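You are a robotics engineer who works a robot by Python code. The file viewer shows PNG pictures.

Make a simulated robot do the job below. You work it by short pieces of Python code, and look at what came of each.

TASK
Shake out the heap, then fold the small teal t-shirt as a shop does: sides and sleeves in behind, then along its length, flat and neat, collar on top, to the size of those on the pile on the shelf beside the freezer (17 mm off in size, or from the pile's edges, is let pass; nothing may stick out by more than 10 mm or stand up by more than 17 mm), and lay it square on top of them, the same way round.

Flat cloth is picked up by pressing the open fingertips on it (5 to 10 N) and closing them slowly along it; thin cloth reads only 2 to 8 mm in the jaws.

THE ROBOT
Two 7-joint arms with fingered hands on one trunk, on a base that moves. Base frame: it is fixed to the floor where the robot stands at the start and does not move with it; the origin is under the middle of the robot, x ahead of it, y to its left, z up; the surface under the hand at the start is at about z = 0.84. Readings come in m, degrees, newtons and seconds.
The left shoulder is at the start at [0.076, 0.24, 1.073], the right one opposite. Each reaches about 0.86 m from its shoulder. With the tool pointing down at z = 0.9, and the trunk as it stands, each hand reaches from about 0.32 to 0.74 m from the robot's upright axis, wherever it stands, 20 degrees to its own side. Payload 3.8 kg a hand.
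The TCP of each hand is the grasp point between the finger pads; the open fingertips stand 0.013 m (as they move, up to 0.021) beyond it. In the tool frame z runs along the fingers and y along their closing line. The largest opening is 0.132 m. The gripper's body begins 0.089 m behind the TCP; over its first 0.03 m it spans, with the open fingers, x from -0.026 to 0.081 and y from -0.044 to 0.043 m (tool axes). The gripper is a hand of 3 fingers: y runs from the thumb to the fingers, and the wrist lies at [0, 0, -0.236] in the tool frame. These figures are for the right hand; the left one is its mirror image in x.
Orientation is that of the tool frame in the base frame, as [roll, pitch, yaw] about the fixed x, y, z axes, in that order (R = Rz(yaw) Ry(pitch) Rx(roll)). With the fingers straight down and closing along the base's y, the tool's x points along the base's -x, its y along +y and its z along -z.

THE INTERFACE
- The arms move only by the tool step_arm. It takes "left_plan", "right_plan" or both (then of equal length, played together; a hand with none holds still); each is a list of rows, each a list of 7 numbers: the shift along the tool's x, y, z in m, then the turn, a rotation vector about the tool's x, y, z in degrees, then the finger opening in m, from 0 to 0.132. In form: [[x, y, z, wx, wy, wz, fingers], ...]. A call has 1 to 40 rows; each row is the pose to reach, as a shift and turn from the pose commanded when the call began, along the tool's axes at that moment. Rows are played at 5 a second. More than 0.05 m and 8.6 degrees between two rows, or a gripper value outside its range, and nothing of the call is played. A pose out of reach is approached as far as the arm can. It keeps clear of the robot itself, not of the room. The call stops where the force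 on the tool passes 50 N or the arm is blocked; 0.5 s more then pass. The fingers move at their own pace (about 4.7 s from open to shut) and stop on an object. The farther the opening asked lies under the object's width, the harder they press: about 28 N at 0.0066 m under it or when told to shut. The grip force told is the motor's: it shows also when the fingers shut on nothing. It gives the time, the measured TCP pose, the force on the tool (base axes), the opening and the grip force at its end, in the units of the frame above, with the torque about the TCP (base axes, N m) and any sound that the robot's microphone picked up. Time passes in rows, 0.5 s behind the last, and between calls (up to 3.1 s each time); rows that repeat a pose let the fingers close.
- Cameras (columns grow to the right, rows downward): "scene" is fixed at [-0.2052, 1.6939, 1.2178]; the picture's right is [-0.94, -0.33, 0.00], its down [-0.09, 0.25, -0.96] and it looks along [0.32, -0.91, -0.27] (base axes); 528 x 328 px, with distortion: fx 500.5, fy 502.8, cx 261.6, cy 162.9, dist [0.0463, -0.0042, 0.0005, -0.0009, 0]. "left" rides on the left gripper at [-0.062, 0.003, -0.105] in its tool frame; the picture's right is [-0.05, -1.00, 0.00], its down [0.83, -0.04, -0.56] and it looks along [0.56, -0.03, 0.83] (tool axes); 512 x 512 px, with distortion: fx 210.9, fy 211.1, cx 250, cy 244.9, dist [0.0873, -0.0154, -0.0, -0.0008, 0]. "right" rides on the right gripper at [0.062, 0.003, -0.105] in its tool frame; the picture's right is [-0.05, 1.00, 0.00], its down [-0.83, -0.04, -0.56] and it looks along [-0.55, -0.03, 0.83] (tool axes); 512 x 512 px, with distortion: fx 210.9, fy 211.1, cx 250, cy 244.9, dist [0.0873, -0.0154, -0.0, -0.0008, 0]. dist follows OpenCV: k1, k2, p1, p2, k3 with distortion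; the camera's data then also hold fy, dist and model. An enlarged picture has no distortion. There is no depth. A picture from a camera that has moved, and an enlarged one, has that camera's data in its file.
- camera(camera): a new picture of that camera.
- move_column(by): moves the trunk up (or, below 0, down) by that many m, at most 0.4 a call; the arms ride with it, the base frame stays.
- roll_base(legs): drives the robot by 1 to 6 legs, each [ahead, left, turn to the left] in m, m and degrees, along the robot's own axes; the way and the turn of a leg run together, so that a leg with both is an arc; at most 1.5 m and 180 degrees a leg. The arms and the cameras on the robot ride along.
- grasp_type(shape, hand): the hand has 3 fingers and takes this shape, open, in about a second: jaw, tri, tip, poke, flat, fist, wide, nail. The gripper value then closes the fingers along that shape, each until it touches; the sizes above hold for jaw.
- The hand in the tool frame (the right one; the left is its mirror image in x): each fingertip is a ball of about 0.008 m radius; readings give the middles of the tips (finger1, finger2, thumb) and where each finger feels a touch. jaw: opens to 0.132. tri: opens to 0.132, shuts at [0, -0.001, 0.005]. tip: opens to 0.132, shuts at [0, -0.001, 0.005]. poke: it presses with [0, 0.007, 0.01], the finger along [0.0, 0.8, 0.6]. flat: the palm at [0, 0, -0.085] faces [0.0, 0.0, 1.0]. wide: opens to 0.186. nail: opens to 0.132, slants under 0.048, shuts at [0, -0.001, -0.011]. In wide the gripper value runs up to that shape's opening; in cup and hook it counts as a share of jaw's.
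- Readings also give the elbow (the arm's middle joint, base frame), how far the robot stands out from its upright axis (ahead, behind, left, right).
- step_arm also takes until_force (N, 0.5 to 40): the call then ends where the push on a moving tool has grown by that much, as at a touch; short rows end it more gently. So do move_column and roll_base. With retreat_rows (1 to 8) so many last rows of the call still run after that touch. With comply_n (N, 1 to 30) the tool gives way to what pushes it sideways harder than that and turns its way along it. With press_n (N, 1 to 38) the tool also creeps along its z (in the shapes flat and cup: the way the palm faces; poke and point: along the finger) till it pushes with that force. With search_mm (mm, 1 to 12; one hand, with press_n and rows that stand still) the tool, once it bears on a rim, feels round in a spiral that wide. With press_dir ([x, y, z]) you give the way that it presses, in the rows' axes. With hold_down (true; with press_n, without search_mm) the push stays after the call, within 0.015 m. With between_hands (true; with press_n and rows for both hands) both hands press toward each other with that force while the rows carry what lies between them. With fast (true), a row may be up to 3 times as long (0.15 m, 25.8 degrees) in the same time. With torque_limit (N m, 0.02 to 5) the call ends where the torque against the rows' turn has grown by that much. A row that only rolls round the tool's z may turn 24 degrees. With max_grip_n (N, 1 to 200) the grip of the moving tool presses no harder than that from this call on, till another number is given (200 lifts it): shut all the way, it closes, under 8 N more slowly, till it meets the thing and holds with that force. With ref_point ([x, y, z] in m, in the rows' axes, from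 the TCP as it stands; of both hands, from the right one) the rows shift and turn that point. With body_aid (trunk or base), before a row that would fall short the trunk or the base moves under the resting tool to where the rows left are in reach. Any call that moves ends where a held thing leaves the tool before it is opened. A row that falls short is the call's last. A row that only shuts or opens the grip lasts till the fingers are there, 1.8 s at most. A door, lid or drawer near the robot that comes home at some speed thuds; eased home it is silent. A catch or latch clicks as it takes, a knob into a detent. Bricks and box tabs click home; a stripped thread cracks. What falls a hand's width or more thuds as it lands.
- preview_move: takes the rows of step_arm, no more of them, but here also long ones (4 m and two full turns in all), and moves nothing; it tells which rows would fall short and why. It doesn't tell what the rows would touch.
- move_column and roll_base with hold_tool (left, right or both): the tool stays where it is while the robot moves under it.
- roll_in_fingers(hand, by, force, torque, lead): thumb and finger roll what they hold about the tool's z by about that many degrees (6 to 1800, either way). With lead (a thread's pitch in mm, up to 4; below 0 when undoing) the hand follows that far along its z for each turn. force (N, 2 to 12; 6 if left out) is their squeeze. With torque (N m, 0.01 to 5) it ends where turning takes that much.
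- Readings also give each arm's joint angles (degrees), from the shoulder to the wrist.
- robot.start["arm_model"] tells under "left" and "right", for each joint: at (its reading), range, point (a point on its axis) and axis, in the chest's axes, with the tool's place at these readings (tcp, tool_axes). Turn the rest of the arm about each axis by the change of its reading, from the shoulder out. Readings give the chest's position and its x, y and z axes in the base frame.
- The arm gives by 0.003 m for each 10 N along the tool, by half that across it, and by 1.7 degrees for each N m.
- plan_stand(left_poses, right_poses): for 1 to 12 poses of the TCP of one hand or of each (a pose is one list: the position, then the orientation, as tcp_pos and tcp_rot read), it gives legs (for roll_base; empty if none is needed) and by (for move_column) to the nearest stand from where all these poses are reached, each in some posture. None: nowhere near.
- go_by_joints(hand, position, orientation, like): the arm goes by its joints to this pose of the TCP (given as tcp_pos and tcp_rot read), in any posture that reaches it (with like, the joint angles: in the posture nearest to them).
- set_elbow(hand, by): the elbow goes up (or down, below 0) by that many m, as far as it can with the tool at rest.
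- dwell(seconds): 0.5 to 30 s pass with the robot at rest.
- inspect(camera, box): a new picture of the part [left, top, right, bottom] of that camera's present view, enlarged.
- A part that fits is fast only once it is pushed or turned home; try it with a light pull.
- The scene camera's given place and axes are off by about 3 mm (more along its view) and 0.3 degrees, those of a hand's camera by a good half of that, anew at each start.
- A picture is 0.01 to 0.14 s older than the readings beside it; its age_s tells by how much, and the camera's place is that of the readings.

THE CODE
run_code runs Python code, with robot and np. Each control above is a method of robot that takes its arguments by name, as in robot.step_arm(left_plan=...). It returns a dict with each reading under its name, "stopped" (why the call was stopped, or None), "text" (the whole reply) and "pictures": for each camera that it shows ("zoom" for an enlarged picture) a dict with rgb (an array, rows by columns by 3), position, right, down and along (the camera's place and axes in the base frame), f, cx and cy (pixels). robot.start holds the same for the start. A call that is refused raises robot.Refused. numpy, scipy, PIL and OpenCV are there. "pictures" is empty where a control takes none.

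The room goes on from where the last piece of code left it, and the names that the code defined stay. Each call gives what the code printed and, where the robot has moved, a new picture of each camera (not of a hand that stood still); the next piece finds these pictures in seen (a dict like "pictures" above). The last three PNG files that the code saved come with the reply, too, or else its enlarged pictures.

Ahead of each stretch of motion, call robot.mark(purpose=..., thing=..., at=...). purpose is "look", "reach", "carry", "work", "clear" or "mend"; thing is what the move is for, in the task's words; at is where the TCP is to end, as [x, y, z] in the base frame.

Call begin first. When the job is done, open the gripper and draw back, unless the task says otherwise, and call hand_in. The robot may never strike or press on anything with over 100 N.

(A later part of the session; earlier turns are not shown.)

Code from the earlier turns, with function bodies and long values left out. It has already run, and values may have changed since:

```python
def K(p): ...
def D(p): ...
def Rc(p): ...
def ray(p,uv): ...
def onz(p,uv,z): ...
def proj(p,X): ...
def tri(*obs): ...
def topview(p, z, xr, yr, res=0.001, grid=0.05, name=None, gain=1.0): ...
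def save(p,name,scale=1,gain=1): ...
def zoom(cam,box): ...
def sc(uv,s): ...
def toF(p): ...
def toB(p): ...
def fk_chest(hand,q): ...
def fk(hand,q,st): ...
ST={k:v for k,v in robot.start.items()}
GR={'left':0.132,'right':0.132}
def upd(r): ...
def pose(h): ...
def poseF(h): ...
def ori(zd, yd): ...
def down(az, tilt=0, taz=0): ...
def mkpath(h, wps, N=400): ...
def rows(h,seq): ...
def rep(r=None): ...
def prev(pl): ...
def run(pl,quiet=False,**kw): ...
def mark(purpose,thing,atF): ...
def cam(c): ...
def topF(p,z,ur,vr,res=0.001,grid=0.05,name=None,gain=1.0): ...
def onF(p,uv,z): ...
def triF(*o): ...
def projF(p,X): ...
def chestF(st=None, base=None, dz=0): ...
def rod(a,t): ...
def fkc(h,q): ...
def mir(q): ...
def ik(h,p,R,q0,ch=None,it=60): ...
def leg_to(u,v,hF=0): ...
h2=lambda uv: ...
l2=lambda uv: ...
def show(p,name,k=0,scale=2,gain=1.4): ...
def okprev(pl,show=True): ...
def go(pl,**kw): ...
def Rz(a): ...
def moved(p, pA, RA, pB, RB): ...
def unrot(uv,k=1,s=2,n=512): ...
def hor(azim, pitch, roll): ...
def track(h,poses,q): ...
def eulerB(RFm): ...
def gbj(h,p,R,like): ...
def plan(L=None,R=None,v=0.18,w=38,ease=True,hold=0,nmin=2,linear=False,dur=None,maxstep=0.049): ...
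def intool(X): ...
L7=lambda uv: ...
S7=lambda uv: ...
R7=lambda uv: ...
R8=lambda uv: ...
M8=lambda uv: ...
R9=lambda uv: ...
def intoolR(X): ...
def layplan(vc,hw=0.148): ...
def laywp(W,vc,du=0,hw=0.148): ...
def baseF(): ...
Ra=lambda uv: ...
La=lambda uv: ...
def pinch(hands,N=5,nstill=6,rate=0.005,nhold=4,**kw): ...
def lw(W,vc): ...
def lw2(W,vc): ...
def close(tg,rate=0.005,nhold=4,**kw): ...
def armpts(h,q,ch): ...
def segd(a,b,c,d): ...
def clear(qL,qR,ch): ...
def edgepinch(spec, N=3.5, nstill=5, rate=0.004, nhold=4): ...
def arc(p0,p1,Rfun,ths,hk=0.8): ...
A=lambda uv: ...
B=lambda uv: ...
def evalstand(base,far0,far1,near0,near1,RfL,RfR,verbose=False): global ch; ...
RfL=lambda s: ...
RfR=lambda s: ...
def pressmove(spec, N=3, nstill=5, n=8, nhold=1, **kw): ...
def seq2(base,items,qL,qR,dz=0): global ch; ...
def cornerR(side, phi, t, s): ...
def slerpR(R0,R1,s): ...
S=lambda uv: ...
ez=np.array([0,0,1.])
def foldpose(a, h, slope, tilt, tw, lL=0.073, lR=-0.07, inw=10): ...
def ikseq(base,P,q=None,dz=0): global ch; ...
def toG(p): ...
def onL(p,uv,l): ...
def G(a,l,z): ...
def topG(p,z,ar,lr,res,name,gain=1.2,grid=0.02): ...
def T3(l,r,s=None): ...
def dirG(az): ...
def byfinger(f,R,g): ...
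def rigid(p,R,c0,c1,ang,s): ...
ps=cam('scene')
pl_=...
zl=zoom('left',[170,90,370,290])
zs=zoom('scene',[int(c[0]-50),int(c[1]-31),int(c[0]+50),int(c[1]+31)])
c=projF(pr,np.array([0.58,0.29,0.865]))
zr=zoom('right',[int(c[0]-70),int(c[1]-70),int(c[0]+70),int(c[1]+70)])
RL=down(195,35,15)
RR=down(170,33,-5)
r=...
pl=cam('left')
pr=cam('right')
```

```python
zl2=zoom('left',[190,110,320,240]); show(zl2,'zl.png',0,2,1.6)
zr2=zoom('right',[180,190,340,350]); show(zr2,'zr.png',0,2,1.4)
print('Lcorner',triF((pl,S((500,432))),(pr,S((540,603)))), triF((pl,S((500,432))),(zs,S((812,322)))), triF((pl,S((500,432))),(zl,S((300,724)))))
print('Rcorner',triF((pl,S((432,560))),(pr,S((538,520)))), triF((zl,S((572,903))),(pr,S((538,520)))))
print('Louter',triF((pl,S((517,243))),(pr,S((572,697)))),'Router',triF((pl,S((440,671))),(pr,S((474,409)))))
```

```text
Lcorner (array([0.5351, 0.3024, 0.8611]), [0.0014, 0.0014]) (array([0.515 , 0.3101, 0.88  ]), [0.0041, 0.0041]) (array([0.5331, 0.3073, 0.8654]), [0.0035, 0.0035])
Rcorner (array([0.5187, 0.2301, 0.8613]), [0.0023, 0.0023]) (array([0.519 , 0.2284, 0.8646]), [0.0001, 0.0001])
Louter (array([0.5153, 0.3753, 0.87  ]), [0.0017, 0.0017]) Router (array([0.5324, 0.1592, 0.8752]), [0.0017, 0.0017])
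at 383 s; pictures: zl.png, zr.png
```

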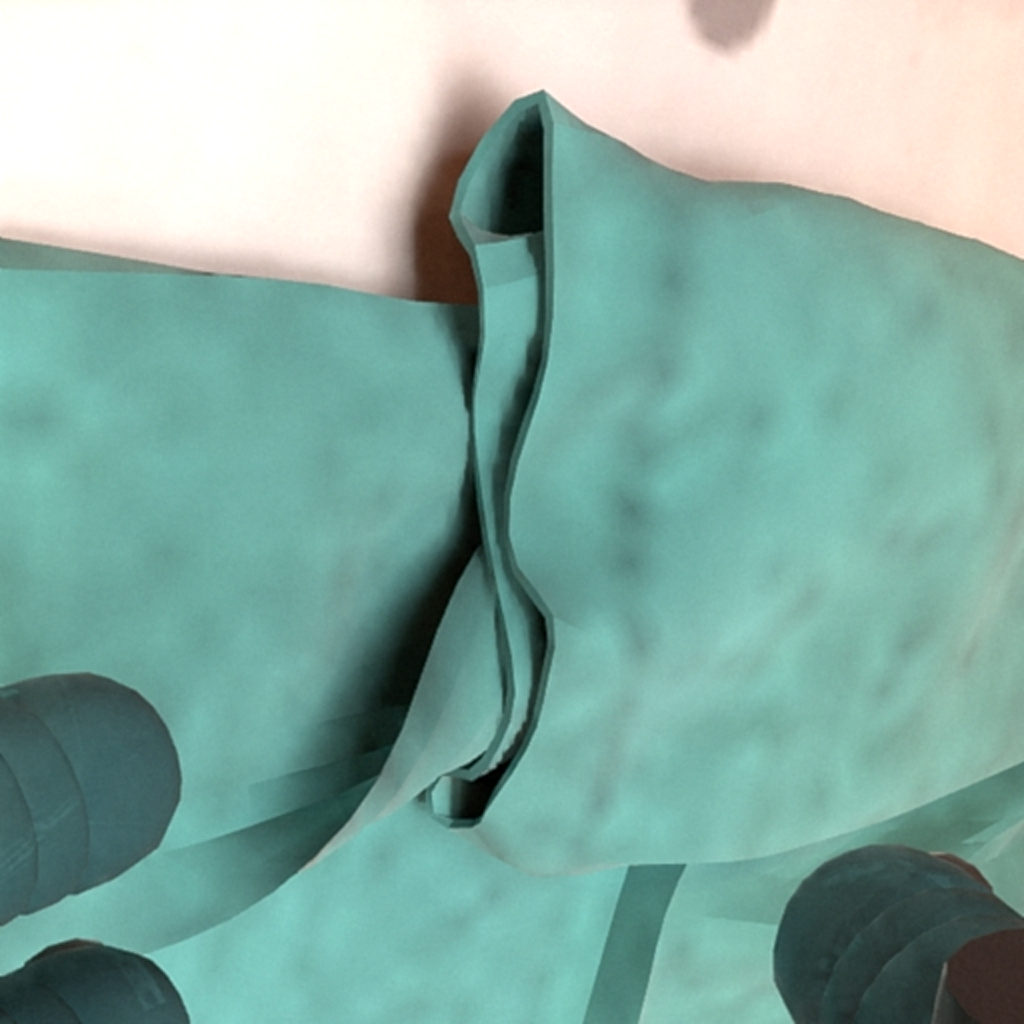

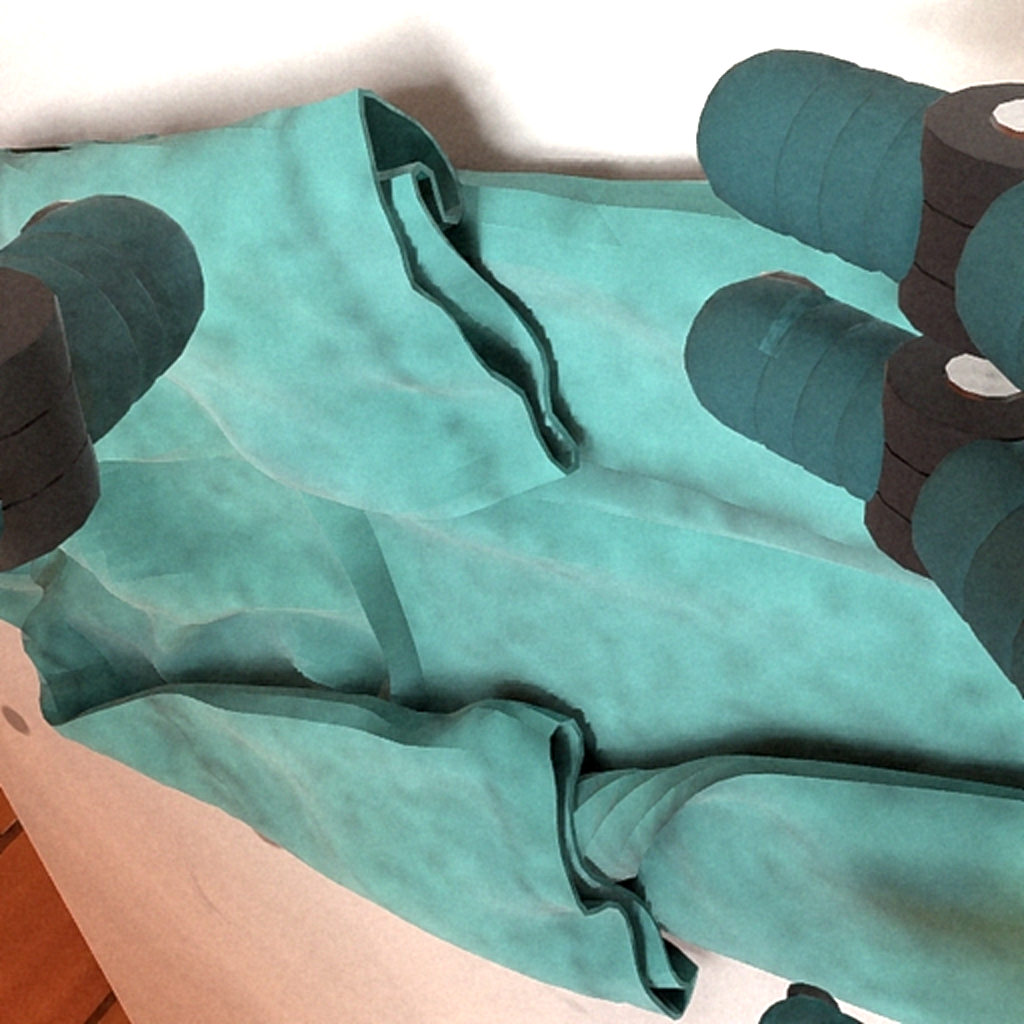

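```python
def polytri(pa,uv,pb,poly,zs_=np.arange(0.845,0.90,0.0005)):
    poly=np.array([S(q) for q in poly],float)
    best=None
    for z in zs_:
        X=onF(pa,S(uv),z); q=np.array(projF(pb,X))
        d=min(np.linalg.norm(q-(a+np.clip(np.dot(q-a,b-a)/np.dot(b-a,b-a),0,1)*(b-a))) for a,b in zip(poly[:-1],poly[1:]))
        if best is None or d<best[0]: best=(round(d,1),np.round(X,4))
    return best
polyL=[(45,692),(60,695),(130,700),(165,706),(195,722),(250,725),(310,722)]
for uv in [(552,150),(550,300),(540,390),(520,460),(508,520),(552,615),(548,690),(520,770)]:
    print(uv,polytri(zl2,uv,zl,polyL))
def atu(p,uv,u):
    a=onF(p,S(uv),0.85); b=onF(p,S(uv),0.90); t=(u-a[0])/(b[0]-a[0]); return np.round(a+t*(b-a),4)
for uv in [(478,300),(472,400),(478,490),(495,600)]: print('low',uv,[atu(zl2,uv,u) for u in (0.515,0.52)])
polyR=[(575,903),(610,897),(680,925),(720,940),(745,965),(790,975),(840,975)]
for uv in [(565,468),(510,390),(465,340),(415,283),(385,200),(362,95)]:
    print(uv,polytri(zr2,uv,zl,polyR))
for uv in [(555,400),(540,330),(490,275),(440,225)]: print('low',uv,[atu(zr2,uv,u) for u in (0.519,0.524)])
ps=cam('scene');c=projF(ps,np.array([0.50,0.29,0.865]))
zs=zoom('scene',[int(c[0]-44),int(c[1]-27),int(c[0]+44),int(c[1]+27)]); show(zs,'zs.png',0,2,1.4)
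```

```text
(552, 150) (np.float64(18.6), array([0.5176, 0.3716, 0.8685]))
(550, 300) (np.float64(0.1), array([0.5204, 0.3593, 0.8705]))
(540, 390) (np.float64(0.3), array([0.5229, 0.3511, 0.8695]))
(520, 460) (np.float64(0.3), array([0.5244, 0.344 , 0.8675]))
(508, 520) (np.float64(0.0), array([0.5254, 0.3379, 0.867 ]))
(552, 615) (np.float64(0.6), array([0.5292, 0.3302, 0.8735]))
(548, 690) (np.float64(0.2), array([0.5321, 0.322 , 0.873 ]))
(520, 770) (np.float64(0.4), array([0.5355, 0.3112, 0.8685]))
low (478, 300) [array([0.515 , 0.3574, 0.8665]), array([0.52  , 0.3574, 0.8598])]
low (472, 400) [array([0.515 , 0.3487, 0.8695]), array([0.52  , 0.3482, 0.8629])]
low (478, 490) [array([0.515 , 0.3412, 0.8739]), array([0.52  , 0.3403, 0.8676])]
low (495, 600) [array([0.515 , 0.3324, 0.8808]), array([0.52  , 0.3311, 0.8748])]
(565, 468) (np.float64(3.2), array([0.5192, 0.2301, 0.867 ]))
(510, 390) (np.float64(0.4), array([0.5262, 0.2149, 0.868 ]))
(465, 340) (np.float64(0.4), array([0.5289, 0.2024, 0.873 ]))
(415, 283) (np.float64(0.2), array([0.5296, 0.1878, 0.8805]))
(385, 200) (np.float64(0.7), array([0.5321, 0.1746, 0.8795]))
(362, 95) (np.float64(0.6), array([0.5348, 0.16  , 0.8755]))
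low (555, 400) [array([0.519 , 0.2168, 0.8662]), array([0.524 , 0.2224, 0.8592])]
low (540, 330) [array([0.519 , 0.2032, 0.8663]), array([0.524 , 0.2082, 0.8594])]
low (490, 275) [array([0.519 , 0.1878, 0.8759]), array([0.524 , 0.1921, 0.8694])]
low (440, 225) [array([0.519 , 0.1749, 0.8846]), array([0.524 , 0.1786, 0.8784])]
at 383 s; pictures: zs.png
```

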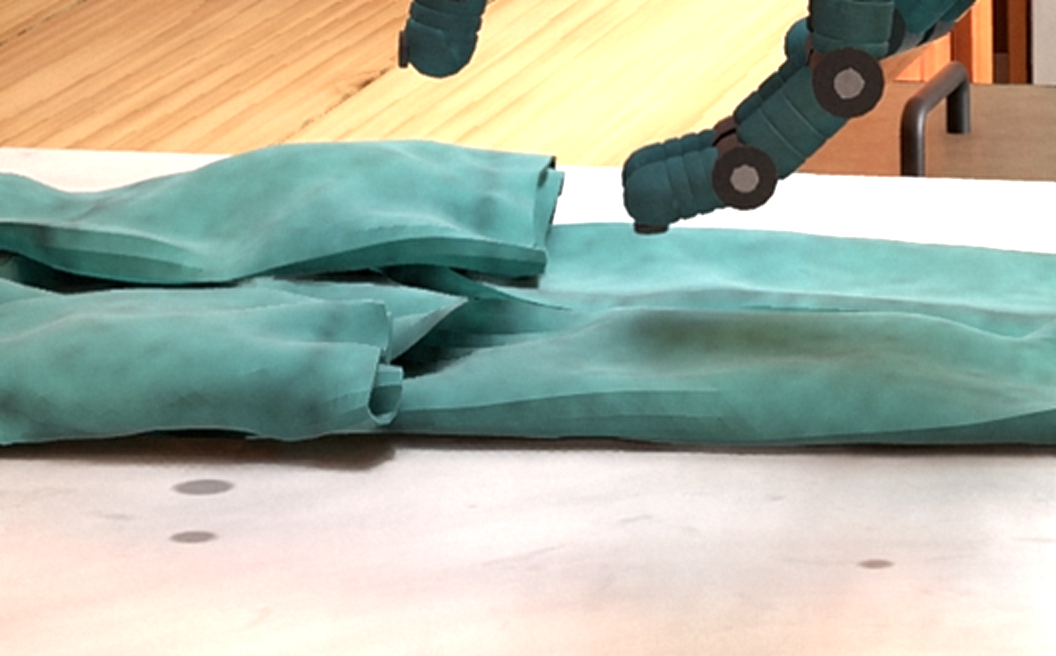

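```python
RL=down(193,35,13); RR=down(190,35,10)
dL=np.array([np.cos(np.radians(13)),np.sin(np.radians(13)),0]); dR=np.array([np.cos(np.radians(10)),np.sin(np.radians(10)),0])
cL=np.array([0.521,0.352,0.8600]); cR=np.array([0.526,0.195,0.8650]); g=0.045
def way(c,d,R): 
    return [(byfinger(c-0.026*d+0.024*ez,R,g),R,g),(byfinger(c-0.012*d+0.001*ez,R,g),R,g),(byfinger(c+0.018*d,R,g),R,g)]
wl=way(cL,dL,RL); wr=way(cR,dR,RR)
print([np.round(w[0],3) for w in wl],[np.round(w[0],3) for w in wr])
mark('reach','cuffs of the teal t-shirt',wl[-1][0])
r=go(plan(L=wl,R=wr,dur=[1.2,0.8,1.2],hold=1))
print(r.get('left_touch'),r.get('right_touch'))
pl=cam('left'); pr=cam('right')
show(pl,'l.png',0,2,1.7); show(pr,'r.png',0,2,1.4)
show(zoom('scene',[int(c[0]-60),int(c[1]-34),int(c[0]+44),int(c[1]+30)]),'zs.png',0,2,1.4)
```

```text
Traceback (most recent call last):
  File "code180", line 7, in <module>
    print([np.round(w[0],3) for w in wl],[np.round(w[0],3) for w in wr])
           ~~~~~~~~^^^^^^^^
ValueError: setting an array element with a sequence. The requested array has an inhomogeneous shape after 1 dimensions. The detected shape was (3,) + inhomogeneous part.
at 383 s; pictures: none, as the robot has not moved
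```

```python
print(byfinger(cL,RL,g)[0], cL-RL@np.array([0,g/2+0.0085,0.005]))
def way(c,d,R): 
    return [byfinger(c-0.026*d+0.024*ez,R,g),byfinger(c-0.012*d+0.001*ez,R,g),byfinger(c+0.018*d,R,g)]
wl=way(cL,dL,RL); wr=way(cR,dR,RR)
print([np.round(w[0],3) for w in wl],[np.round(w[0],3) for w in wr])
assert np.allclose(byfinger(cL,RL,g)[0], cL-RL@np.array([0,g/2+0.0085,0.005]),atol=1e-3)
mark('reach','cuffs of the teal t-shirt',wl[-1][0])
r=go(plan(L=wl,R=wr,dur=[1.2,0.8,1.2],hold=1))
print(r.get('left_touch'),r.get('right_touch'))
pl=cam('left'); pr=cam('right')
show(pl,'l.png',0,2,1.7); show(pr,'r.png',0,2,1.4)
show(zoom('scene',[int(c[0]-60),int(c[1]-34),int(c[0]+44),int(c[1]+30)]),'zs.png',0,2,1.4)
```

```text
[0.5429 0.3571 0.8819] [0.5429 0.3571 0.8819]
[array([0.518, 0.351, 0.906]), array([0.531, 0.354, 0.883]), array([0.56 , 0.361, 0.882])] [array([0.523, 0.194, 0.911]), array([0.536, 0.197, 0.888]), array([0.566, 0.202, 0.887])]
left F [0.5604 0.3602 0.8826] z [ 0.56  0.13 -0.82] y [-0.8  -0.18 -0.57] w 0.0455 ff 0.1 f [-0.7, -0.3, 0.7] q [111.3, 46.6, -78.6, 106.5, -123.4, 88.0, 96.1]
right F [0.5662 0.2014 0.888 ] z [ 0.57  0.1  -0.82] y [-0.81 -0.14 -0.58] w 0.0455 ff 0.1 f [-0.4, -0.6, 0.2] q [124.1, 60.8, -97.7, 115.2, 61.2, -63.6, -93.8]
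stopped: None t 387.3
None None
at 387 s; pictures: scene, right, left, l.png, r.png, zs.png
```

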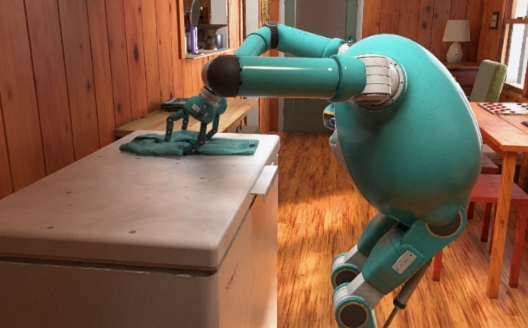

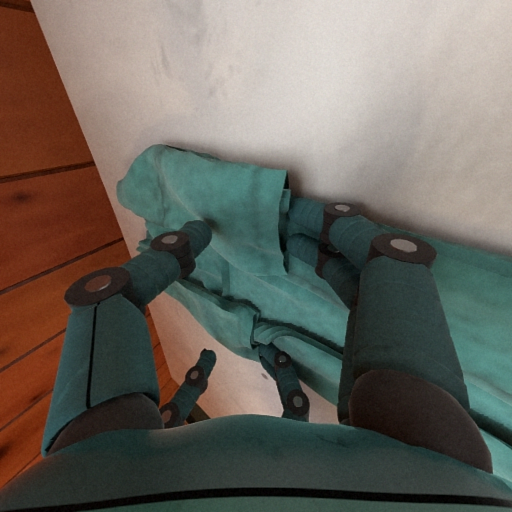

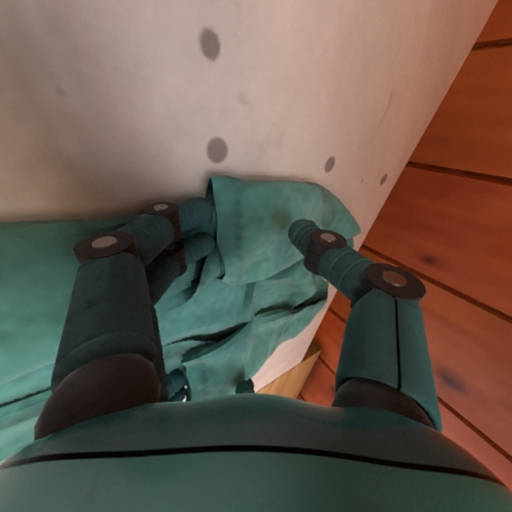

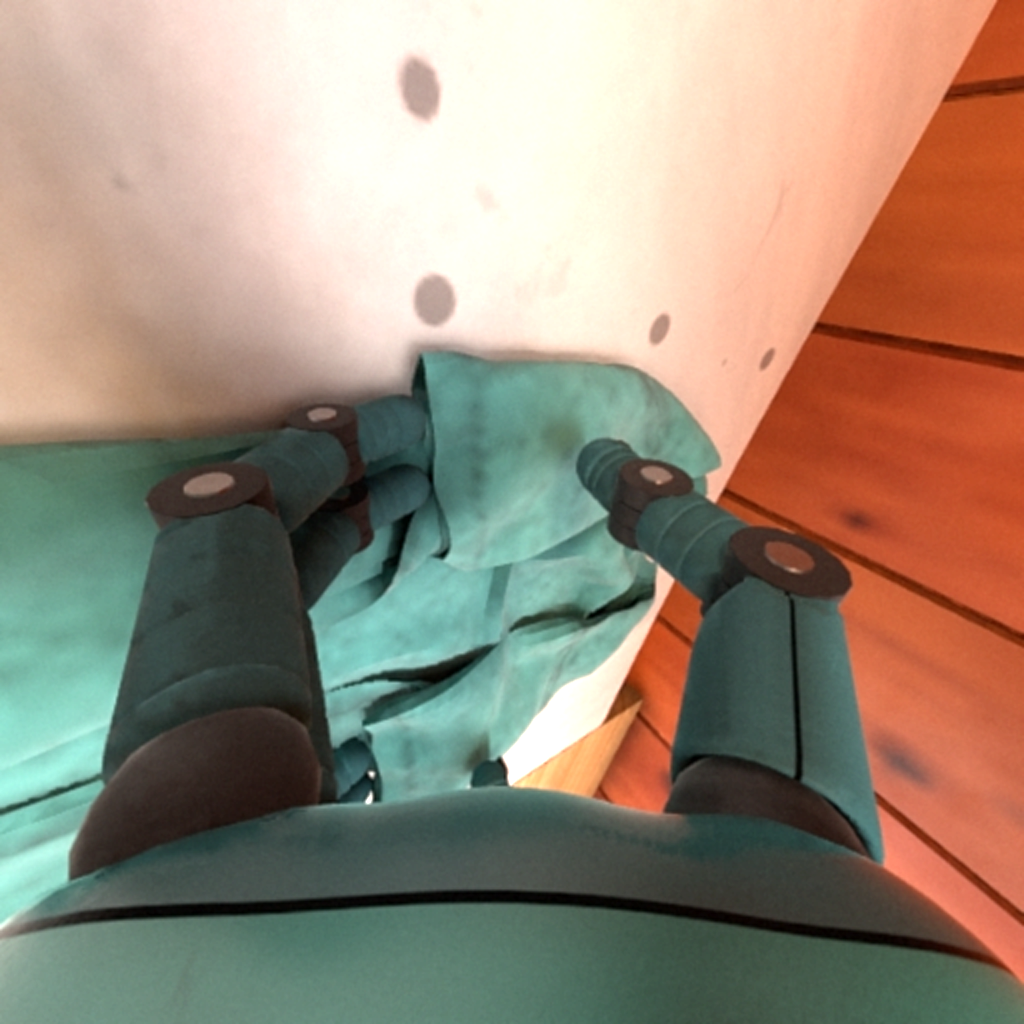

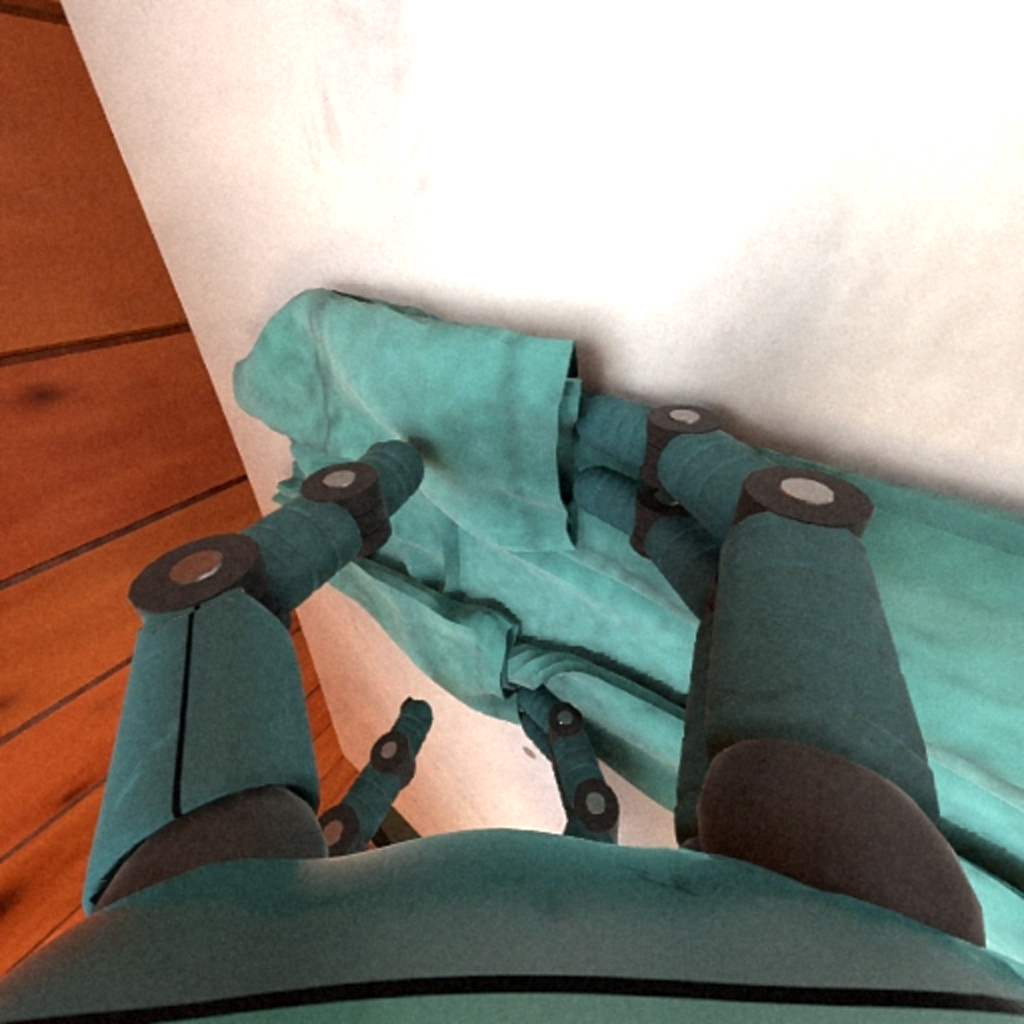

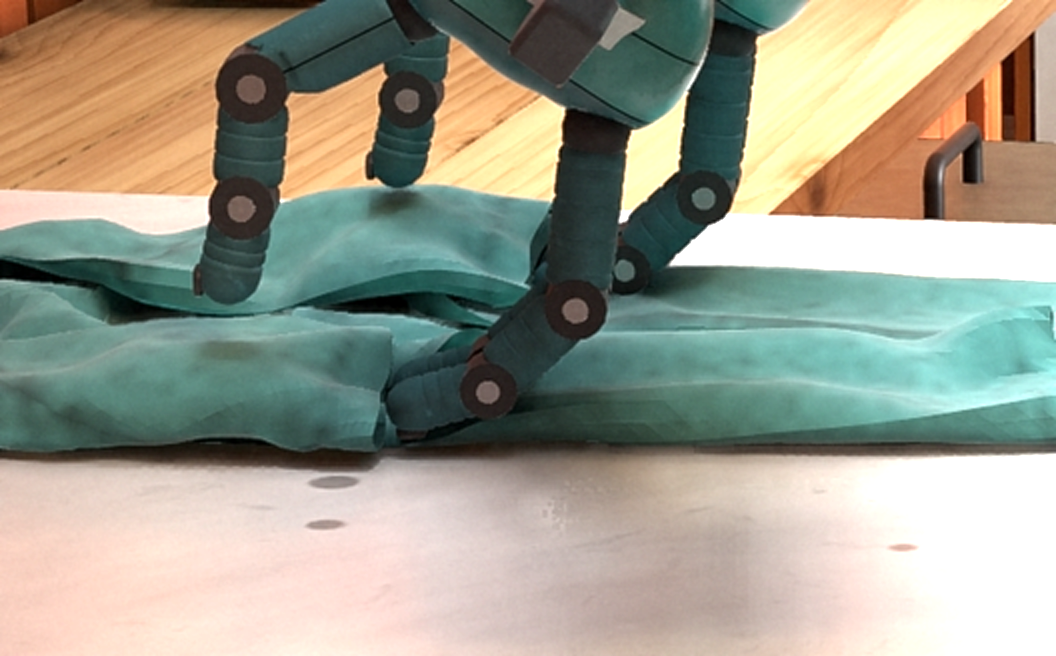

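```python
fL=cL+0.018*dL; fR=cR+0.018*dR
def ways(f,d,az,t0):
    return [byfinger(f-0.002*d,down(az,t0,az-180),0.048),
            byfinger(f-0.004*d+0.001*ez,down(az,t0+4,az-180),0.034),
            byfinger(f-0.006*d+0.002*ez,down(az,t0+10,az-180),0.020)]
mark('reach','cuffs of the teal t-shirt',fL)
r=go(plan(L=ways(fL,dL,193,13),R=ways(fR,dR,190,18),dur=[1.0,0.6,0.6],linear=True,ease=False,hold=0))
pl=cam('left'); pr=cam('right')
show(pl,'l.png',0,2,1.7); show(pr,'r.png',0,2,1.4)
show(zoom('scene',[int(c[0]-60),int(c[1]-34),int(c[0]+44),int(c[1]+30)]),'zs.png',0,2,1.4)
```

```text
left F [0.5481 0.359  0.874 ] z [ 0.38  0.09 -0.92] y [-0.9  -0.2  -0.39] w 0.02 ff 0.0 f [0.0, -0.4, 0.4] q [111.7, 46.8, -76.3, 100.9, -110.6, 86.7, 89.4]
right F [0.5516 0.2001 0.8796] z [ 0.46  0.08 -0.88] y [-0.87 -0.15 -0.47] w 0.0196 ff 0.1 f [0.1, -0.8, -0.4] q [125.7, 60.3, -98.0, 113.0, 71.3, -63.8, -99.4]
stopped: stopped in row 11 (right hand): the held thing left the tool; the commanded pose is now the measured one t 390.3
at 390 s; pictures: scene, right, left, l.png, r.png, zs.png
```

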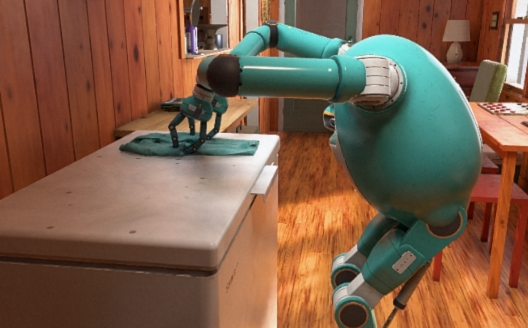

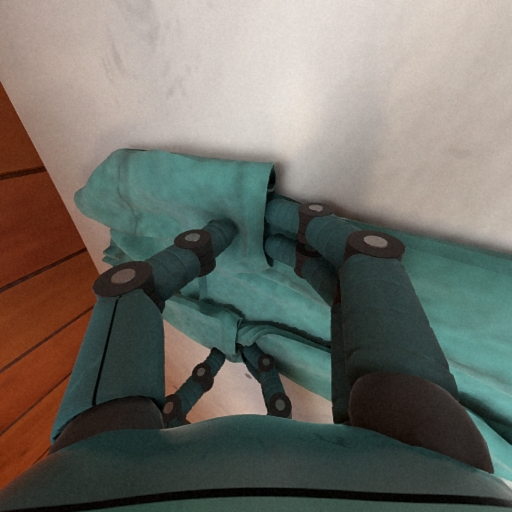

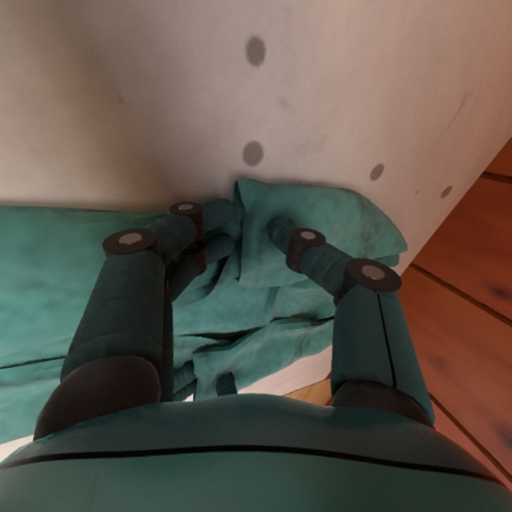

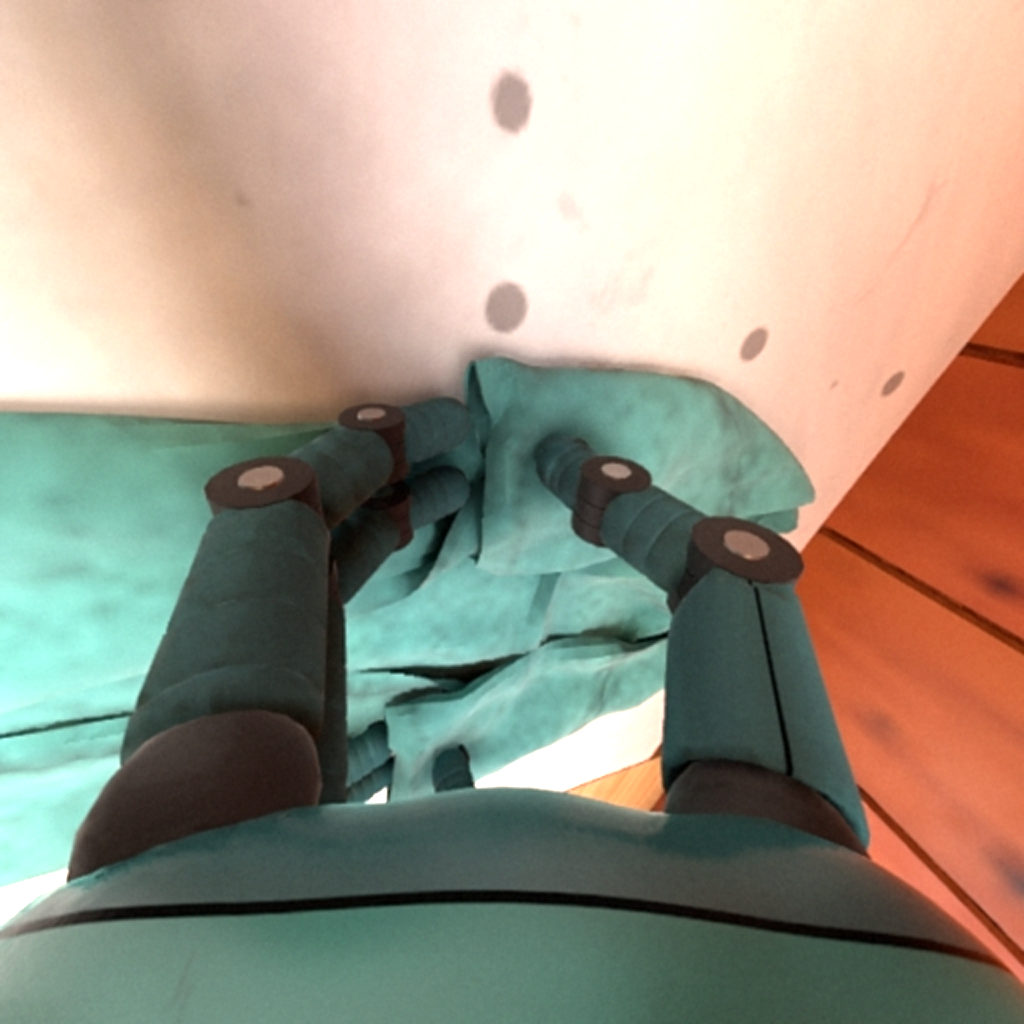

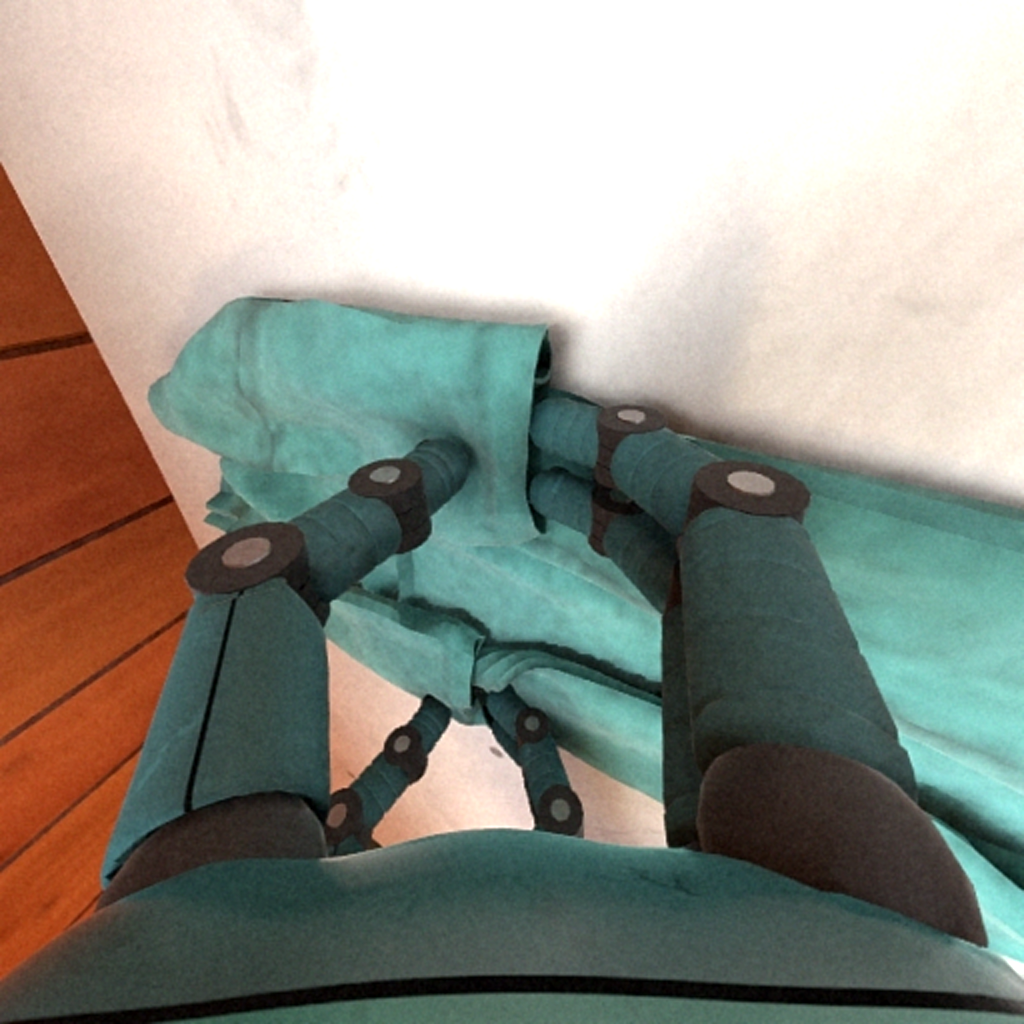

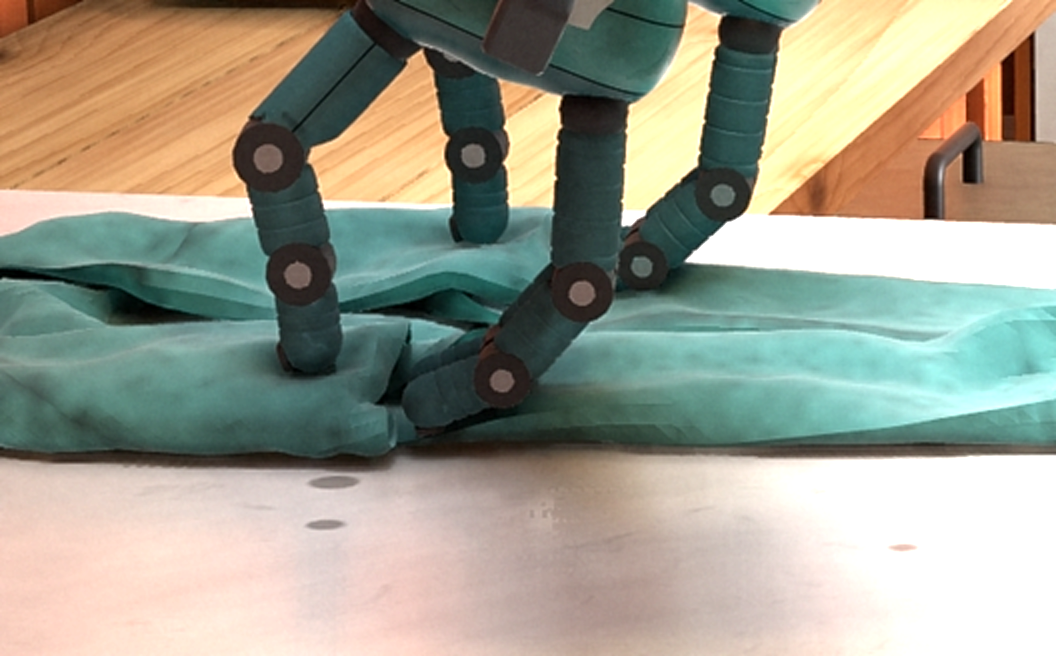

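```python
def bythumb(t,R,g): return (np.array(t)-R@np.array([0,-(g/2+0.0085),0.0042]),R,g)
f1L=fL-0.006*dL+0.001*ez; f1R=fR-0.006*dR+0.001*ez
R0L=down(193,2,13); R0R=down(190,2,10)
a=byfinger(f1L,R0L,0.022); b=byfinger(f1R,R0R,0.022)
r=go(plan(L=[a],R=[b],dur=[1.0],hold=2))
print(r.get('left_touch'),r.get('right_touch'),r.get('left_mean force'),r.get('right_mean force'))
tL=a[0]+R0L@np.array([0,-(0.011+0.0085),0.0042]); tR=b[0]+R0R@np.array([0,-(0.011+0.0085),0.0042])
pl=cam('left'); pr=cam('right')
show(zoom('left',[190,160,330,300]),'l.png',0,2,1.9); show(zoom('right',[180,160,320,300]),'r.png',0,2,1.5)
show(zoom('scene',[int(c[0]-60),int(c[1]-34),int(c[0]+44),int(c[1]+30)]),'zs.png',0,2,1.4)
```

```text
left F [0.5512 0.3587 0.8673] z [ 0.03  0.01 -1.  ] y [-0.97 -0.22 -0.03] w 0.0215 ff 0.0 f [0.4, -0.2, 1.6] q [110.8, 41.8, -71.7, 79.2, -91.5, 91.3, 71.4]
right F [0.5566 0.2005 0.8726] z [ 0.04  0.01 -1.  ] y [-0.98 -0.17 -0.04] w 0.0218 ff 0.1 f [-0.4, -0.4, 2.9] q [123.2, 50.8, -93.4, 84.9, 103.1, -77.0, -128.4]
stopped: None t 392.3
None None [0.41, -0.22, 1.56] [-0.11, -0.23, 2.46]
at 392 s; pictures: scene, right, left, l.png, r.png, zs.png
```

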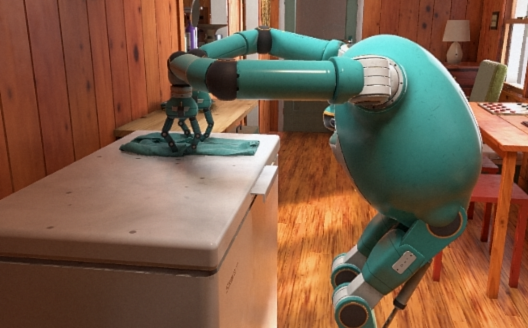

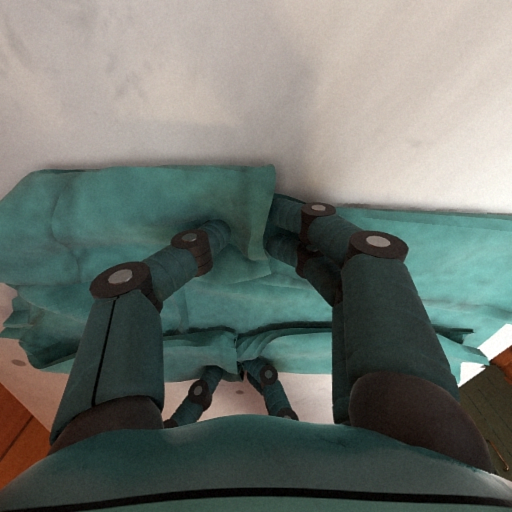

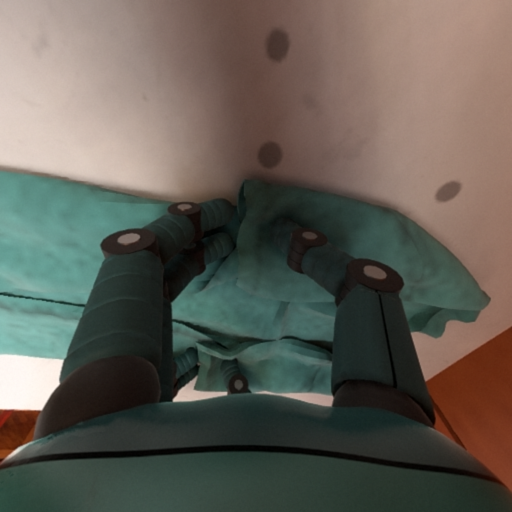

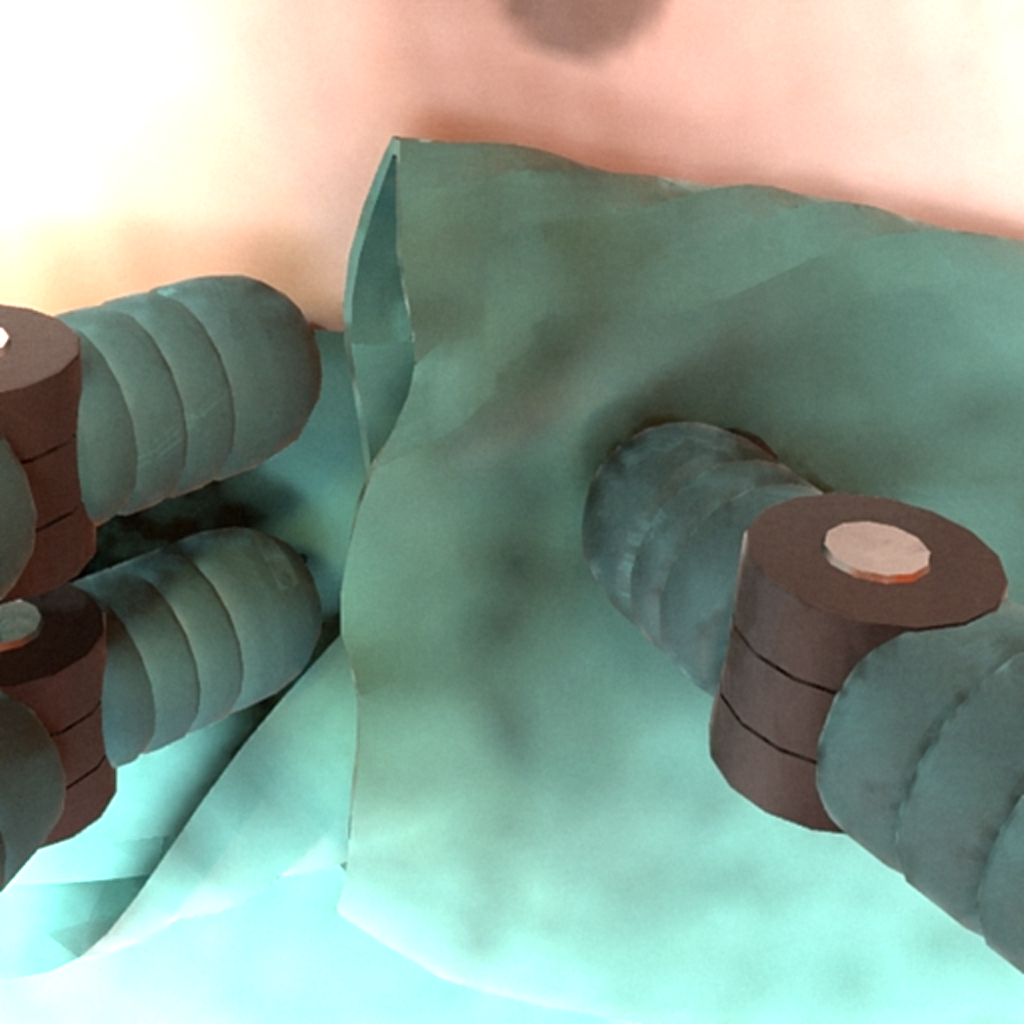

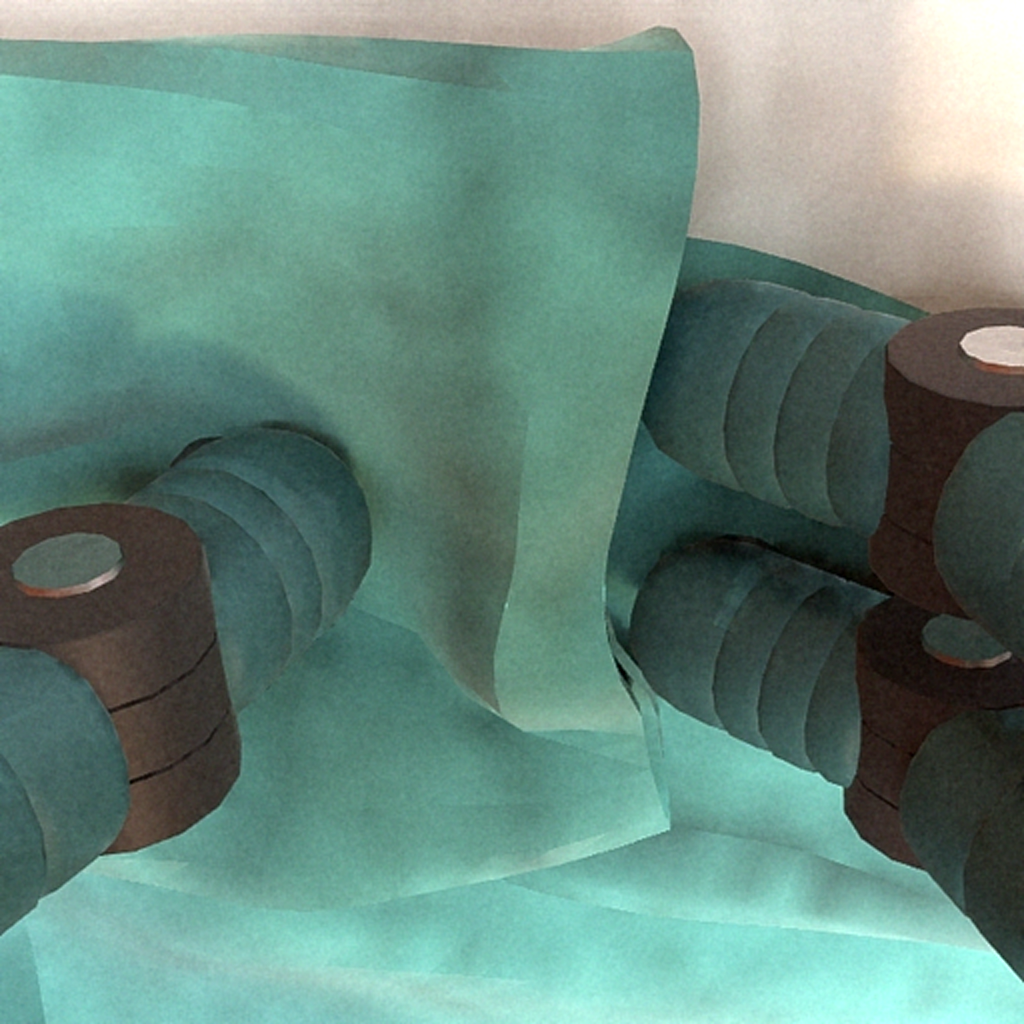

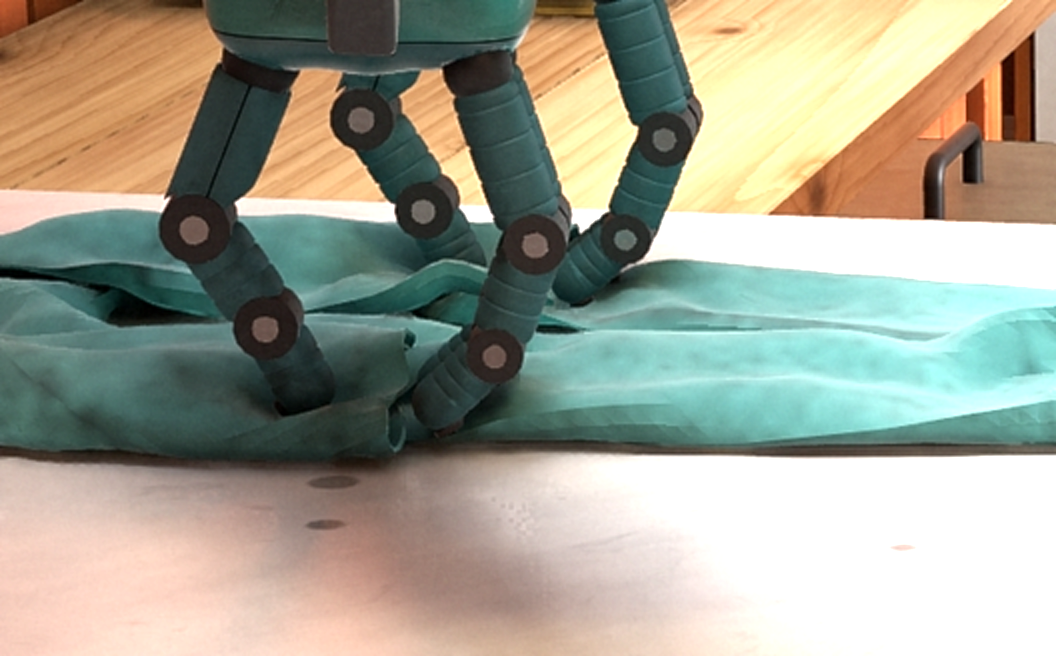

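```python
R1L=down(186,-4,6); R1R=down(190,-4,10)
a=bythumb(tL+0.0005*ez,R1L,0.003); b=bythumb(tR+0.0005*ez,R1R,0.003)
r=close({'left':(a[0],R1L),'right':(b[0],R1R)},rate=0.004,nhold=4)
print(ST['left_grip_width'],ST['right_grip_width'],ST['left_finger_force'],ST['right_finger_force'],GR)
pl=cam('left'); pr=cam('right')
show(zoom('left',[190,160,330,300]),'l.png',0,2,1.9); show(zoom('right',[180,160,320,300]),'r.png',0,2,1.5)
```

```text
Traceback (most recent call last):
  File "code184", line 3, in <module>
    r=close({'left':(a[0],R1L),'right':(b[0],R1R)},rate=0.004,nhold=4)
  File "code81", line 11, in close
    r=run(pl,**kw)
  File "code8", line 71, in run
    r=upd(robot.step_arm(**{h+'_plan':rows(h,s_[i:i+40]) for h,s_ in pl.items()},**kw))
          ~~~~~~~~~~~~~~^^^^^^^^^^^^^^^^^^^^^^^^^^^^^^^^^^^^^^^^^^^^^^^^^^^^^^^^^^^^^^
Refused: row 1 steps farther than a row can; nothing moved
at 392 s; pictures: scene
```

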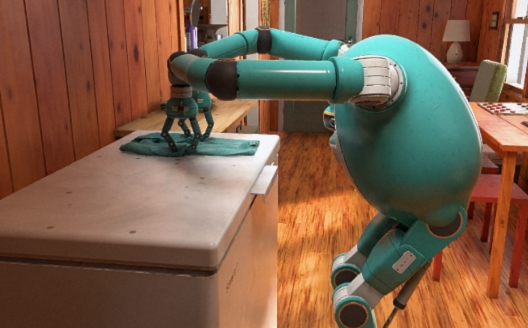

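```python
def closeto(tg,rate=0.004,nhold=4,**kw):
    for k in range(4):
        g0={h:max(ST[h+'_grip_width'],0.0) for h in tg}
        n=max(2,int(np.ceil(max(g0.values())/rate)))
        pl={}
        for h,(p,R) in tg.items():
            p0,R0=poseF(h)
            pl[h]=[(p0+(np.array(p)-p0)*(i/n),slerpR(R0,R,i/n),g0[h]*(1-i/n)) for i in range(1,n+1)]+[(np.array(p),R,0.0)]*nhold
        r=run(pl,**kw)
        if not (r['stopped'] and 'left the tool' in r['stopped']): break
    return r
print(type(pl_['left'][0]),[np.shape(x) for x in pl_['left'][0]])
print(np.round(slerpR(R0L,R1L,1.0)-R1L,4).max())
r=closeto({'left':(a[0],R1L),'right':(b[0],R1R)})
print(ST['left_grip_width'],ST['right_grip_width'],ST['left_finger_force'],ST['right_finger_force'],GR)
pl=cam('left'); pr=cam('right')
show(zoom('left',[190,160,330,300]),'l.png',0,2,1.9); show(zoom('right',[180,160,320,300]),'r.png',0,2,1.5)
```

```text
<class 'tuple'> [(3,), (3, 3), ()]
-0.0
left F [0.5611 0.3623 0.8679] z [-0.07 -0.01 -1.  ] y [-0.99 -0.1   0.07] w 0.0059 ff 27.8 f [-0.2, -0.1, 1.0] q [111.0, 38.6, -71.0, 68.7, -87.4, 94.4, 57.1]
right F [0.5667 0.2023 0.8732] z [-0.08 -0.01 -1.  ] y [-0.98 -0.17  0.08] w 0.0081 ff 28.1 f [-0.4, -0.4, 0.8] q [122.6, 45.3, -93.6, 72.5, 109.3, -83.2, -136.4]
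stopped: None t 394.5
0.0059 0.0081 27.8 28.1 {'left': 0.0, 'right': 0.0}
at 395 s; pictures: scene, right, left, l.png, r.png
```

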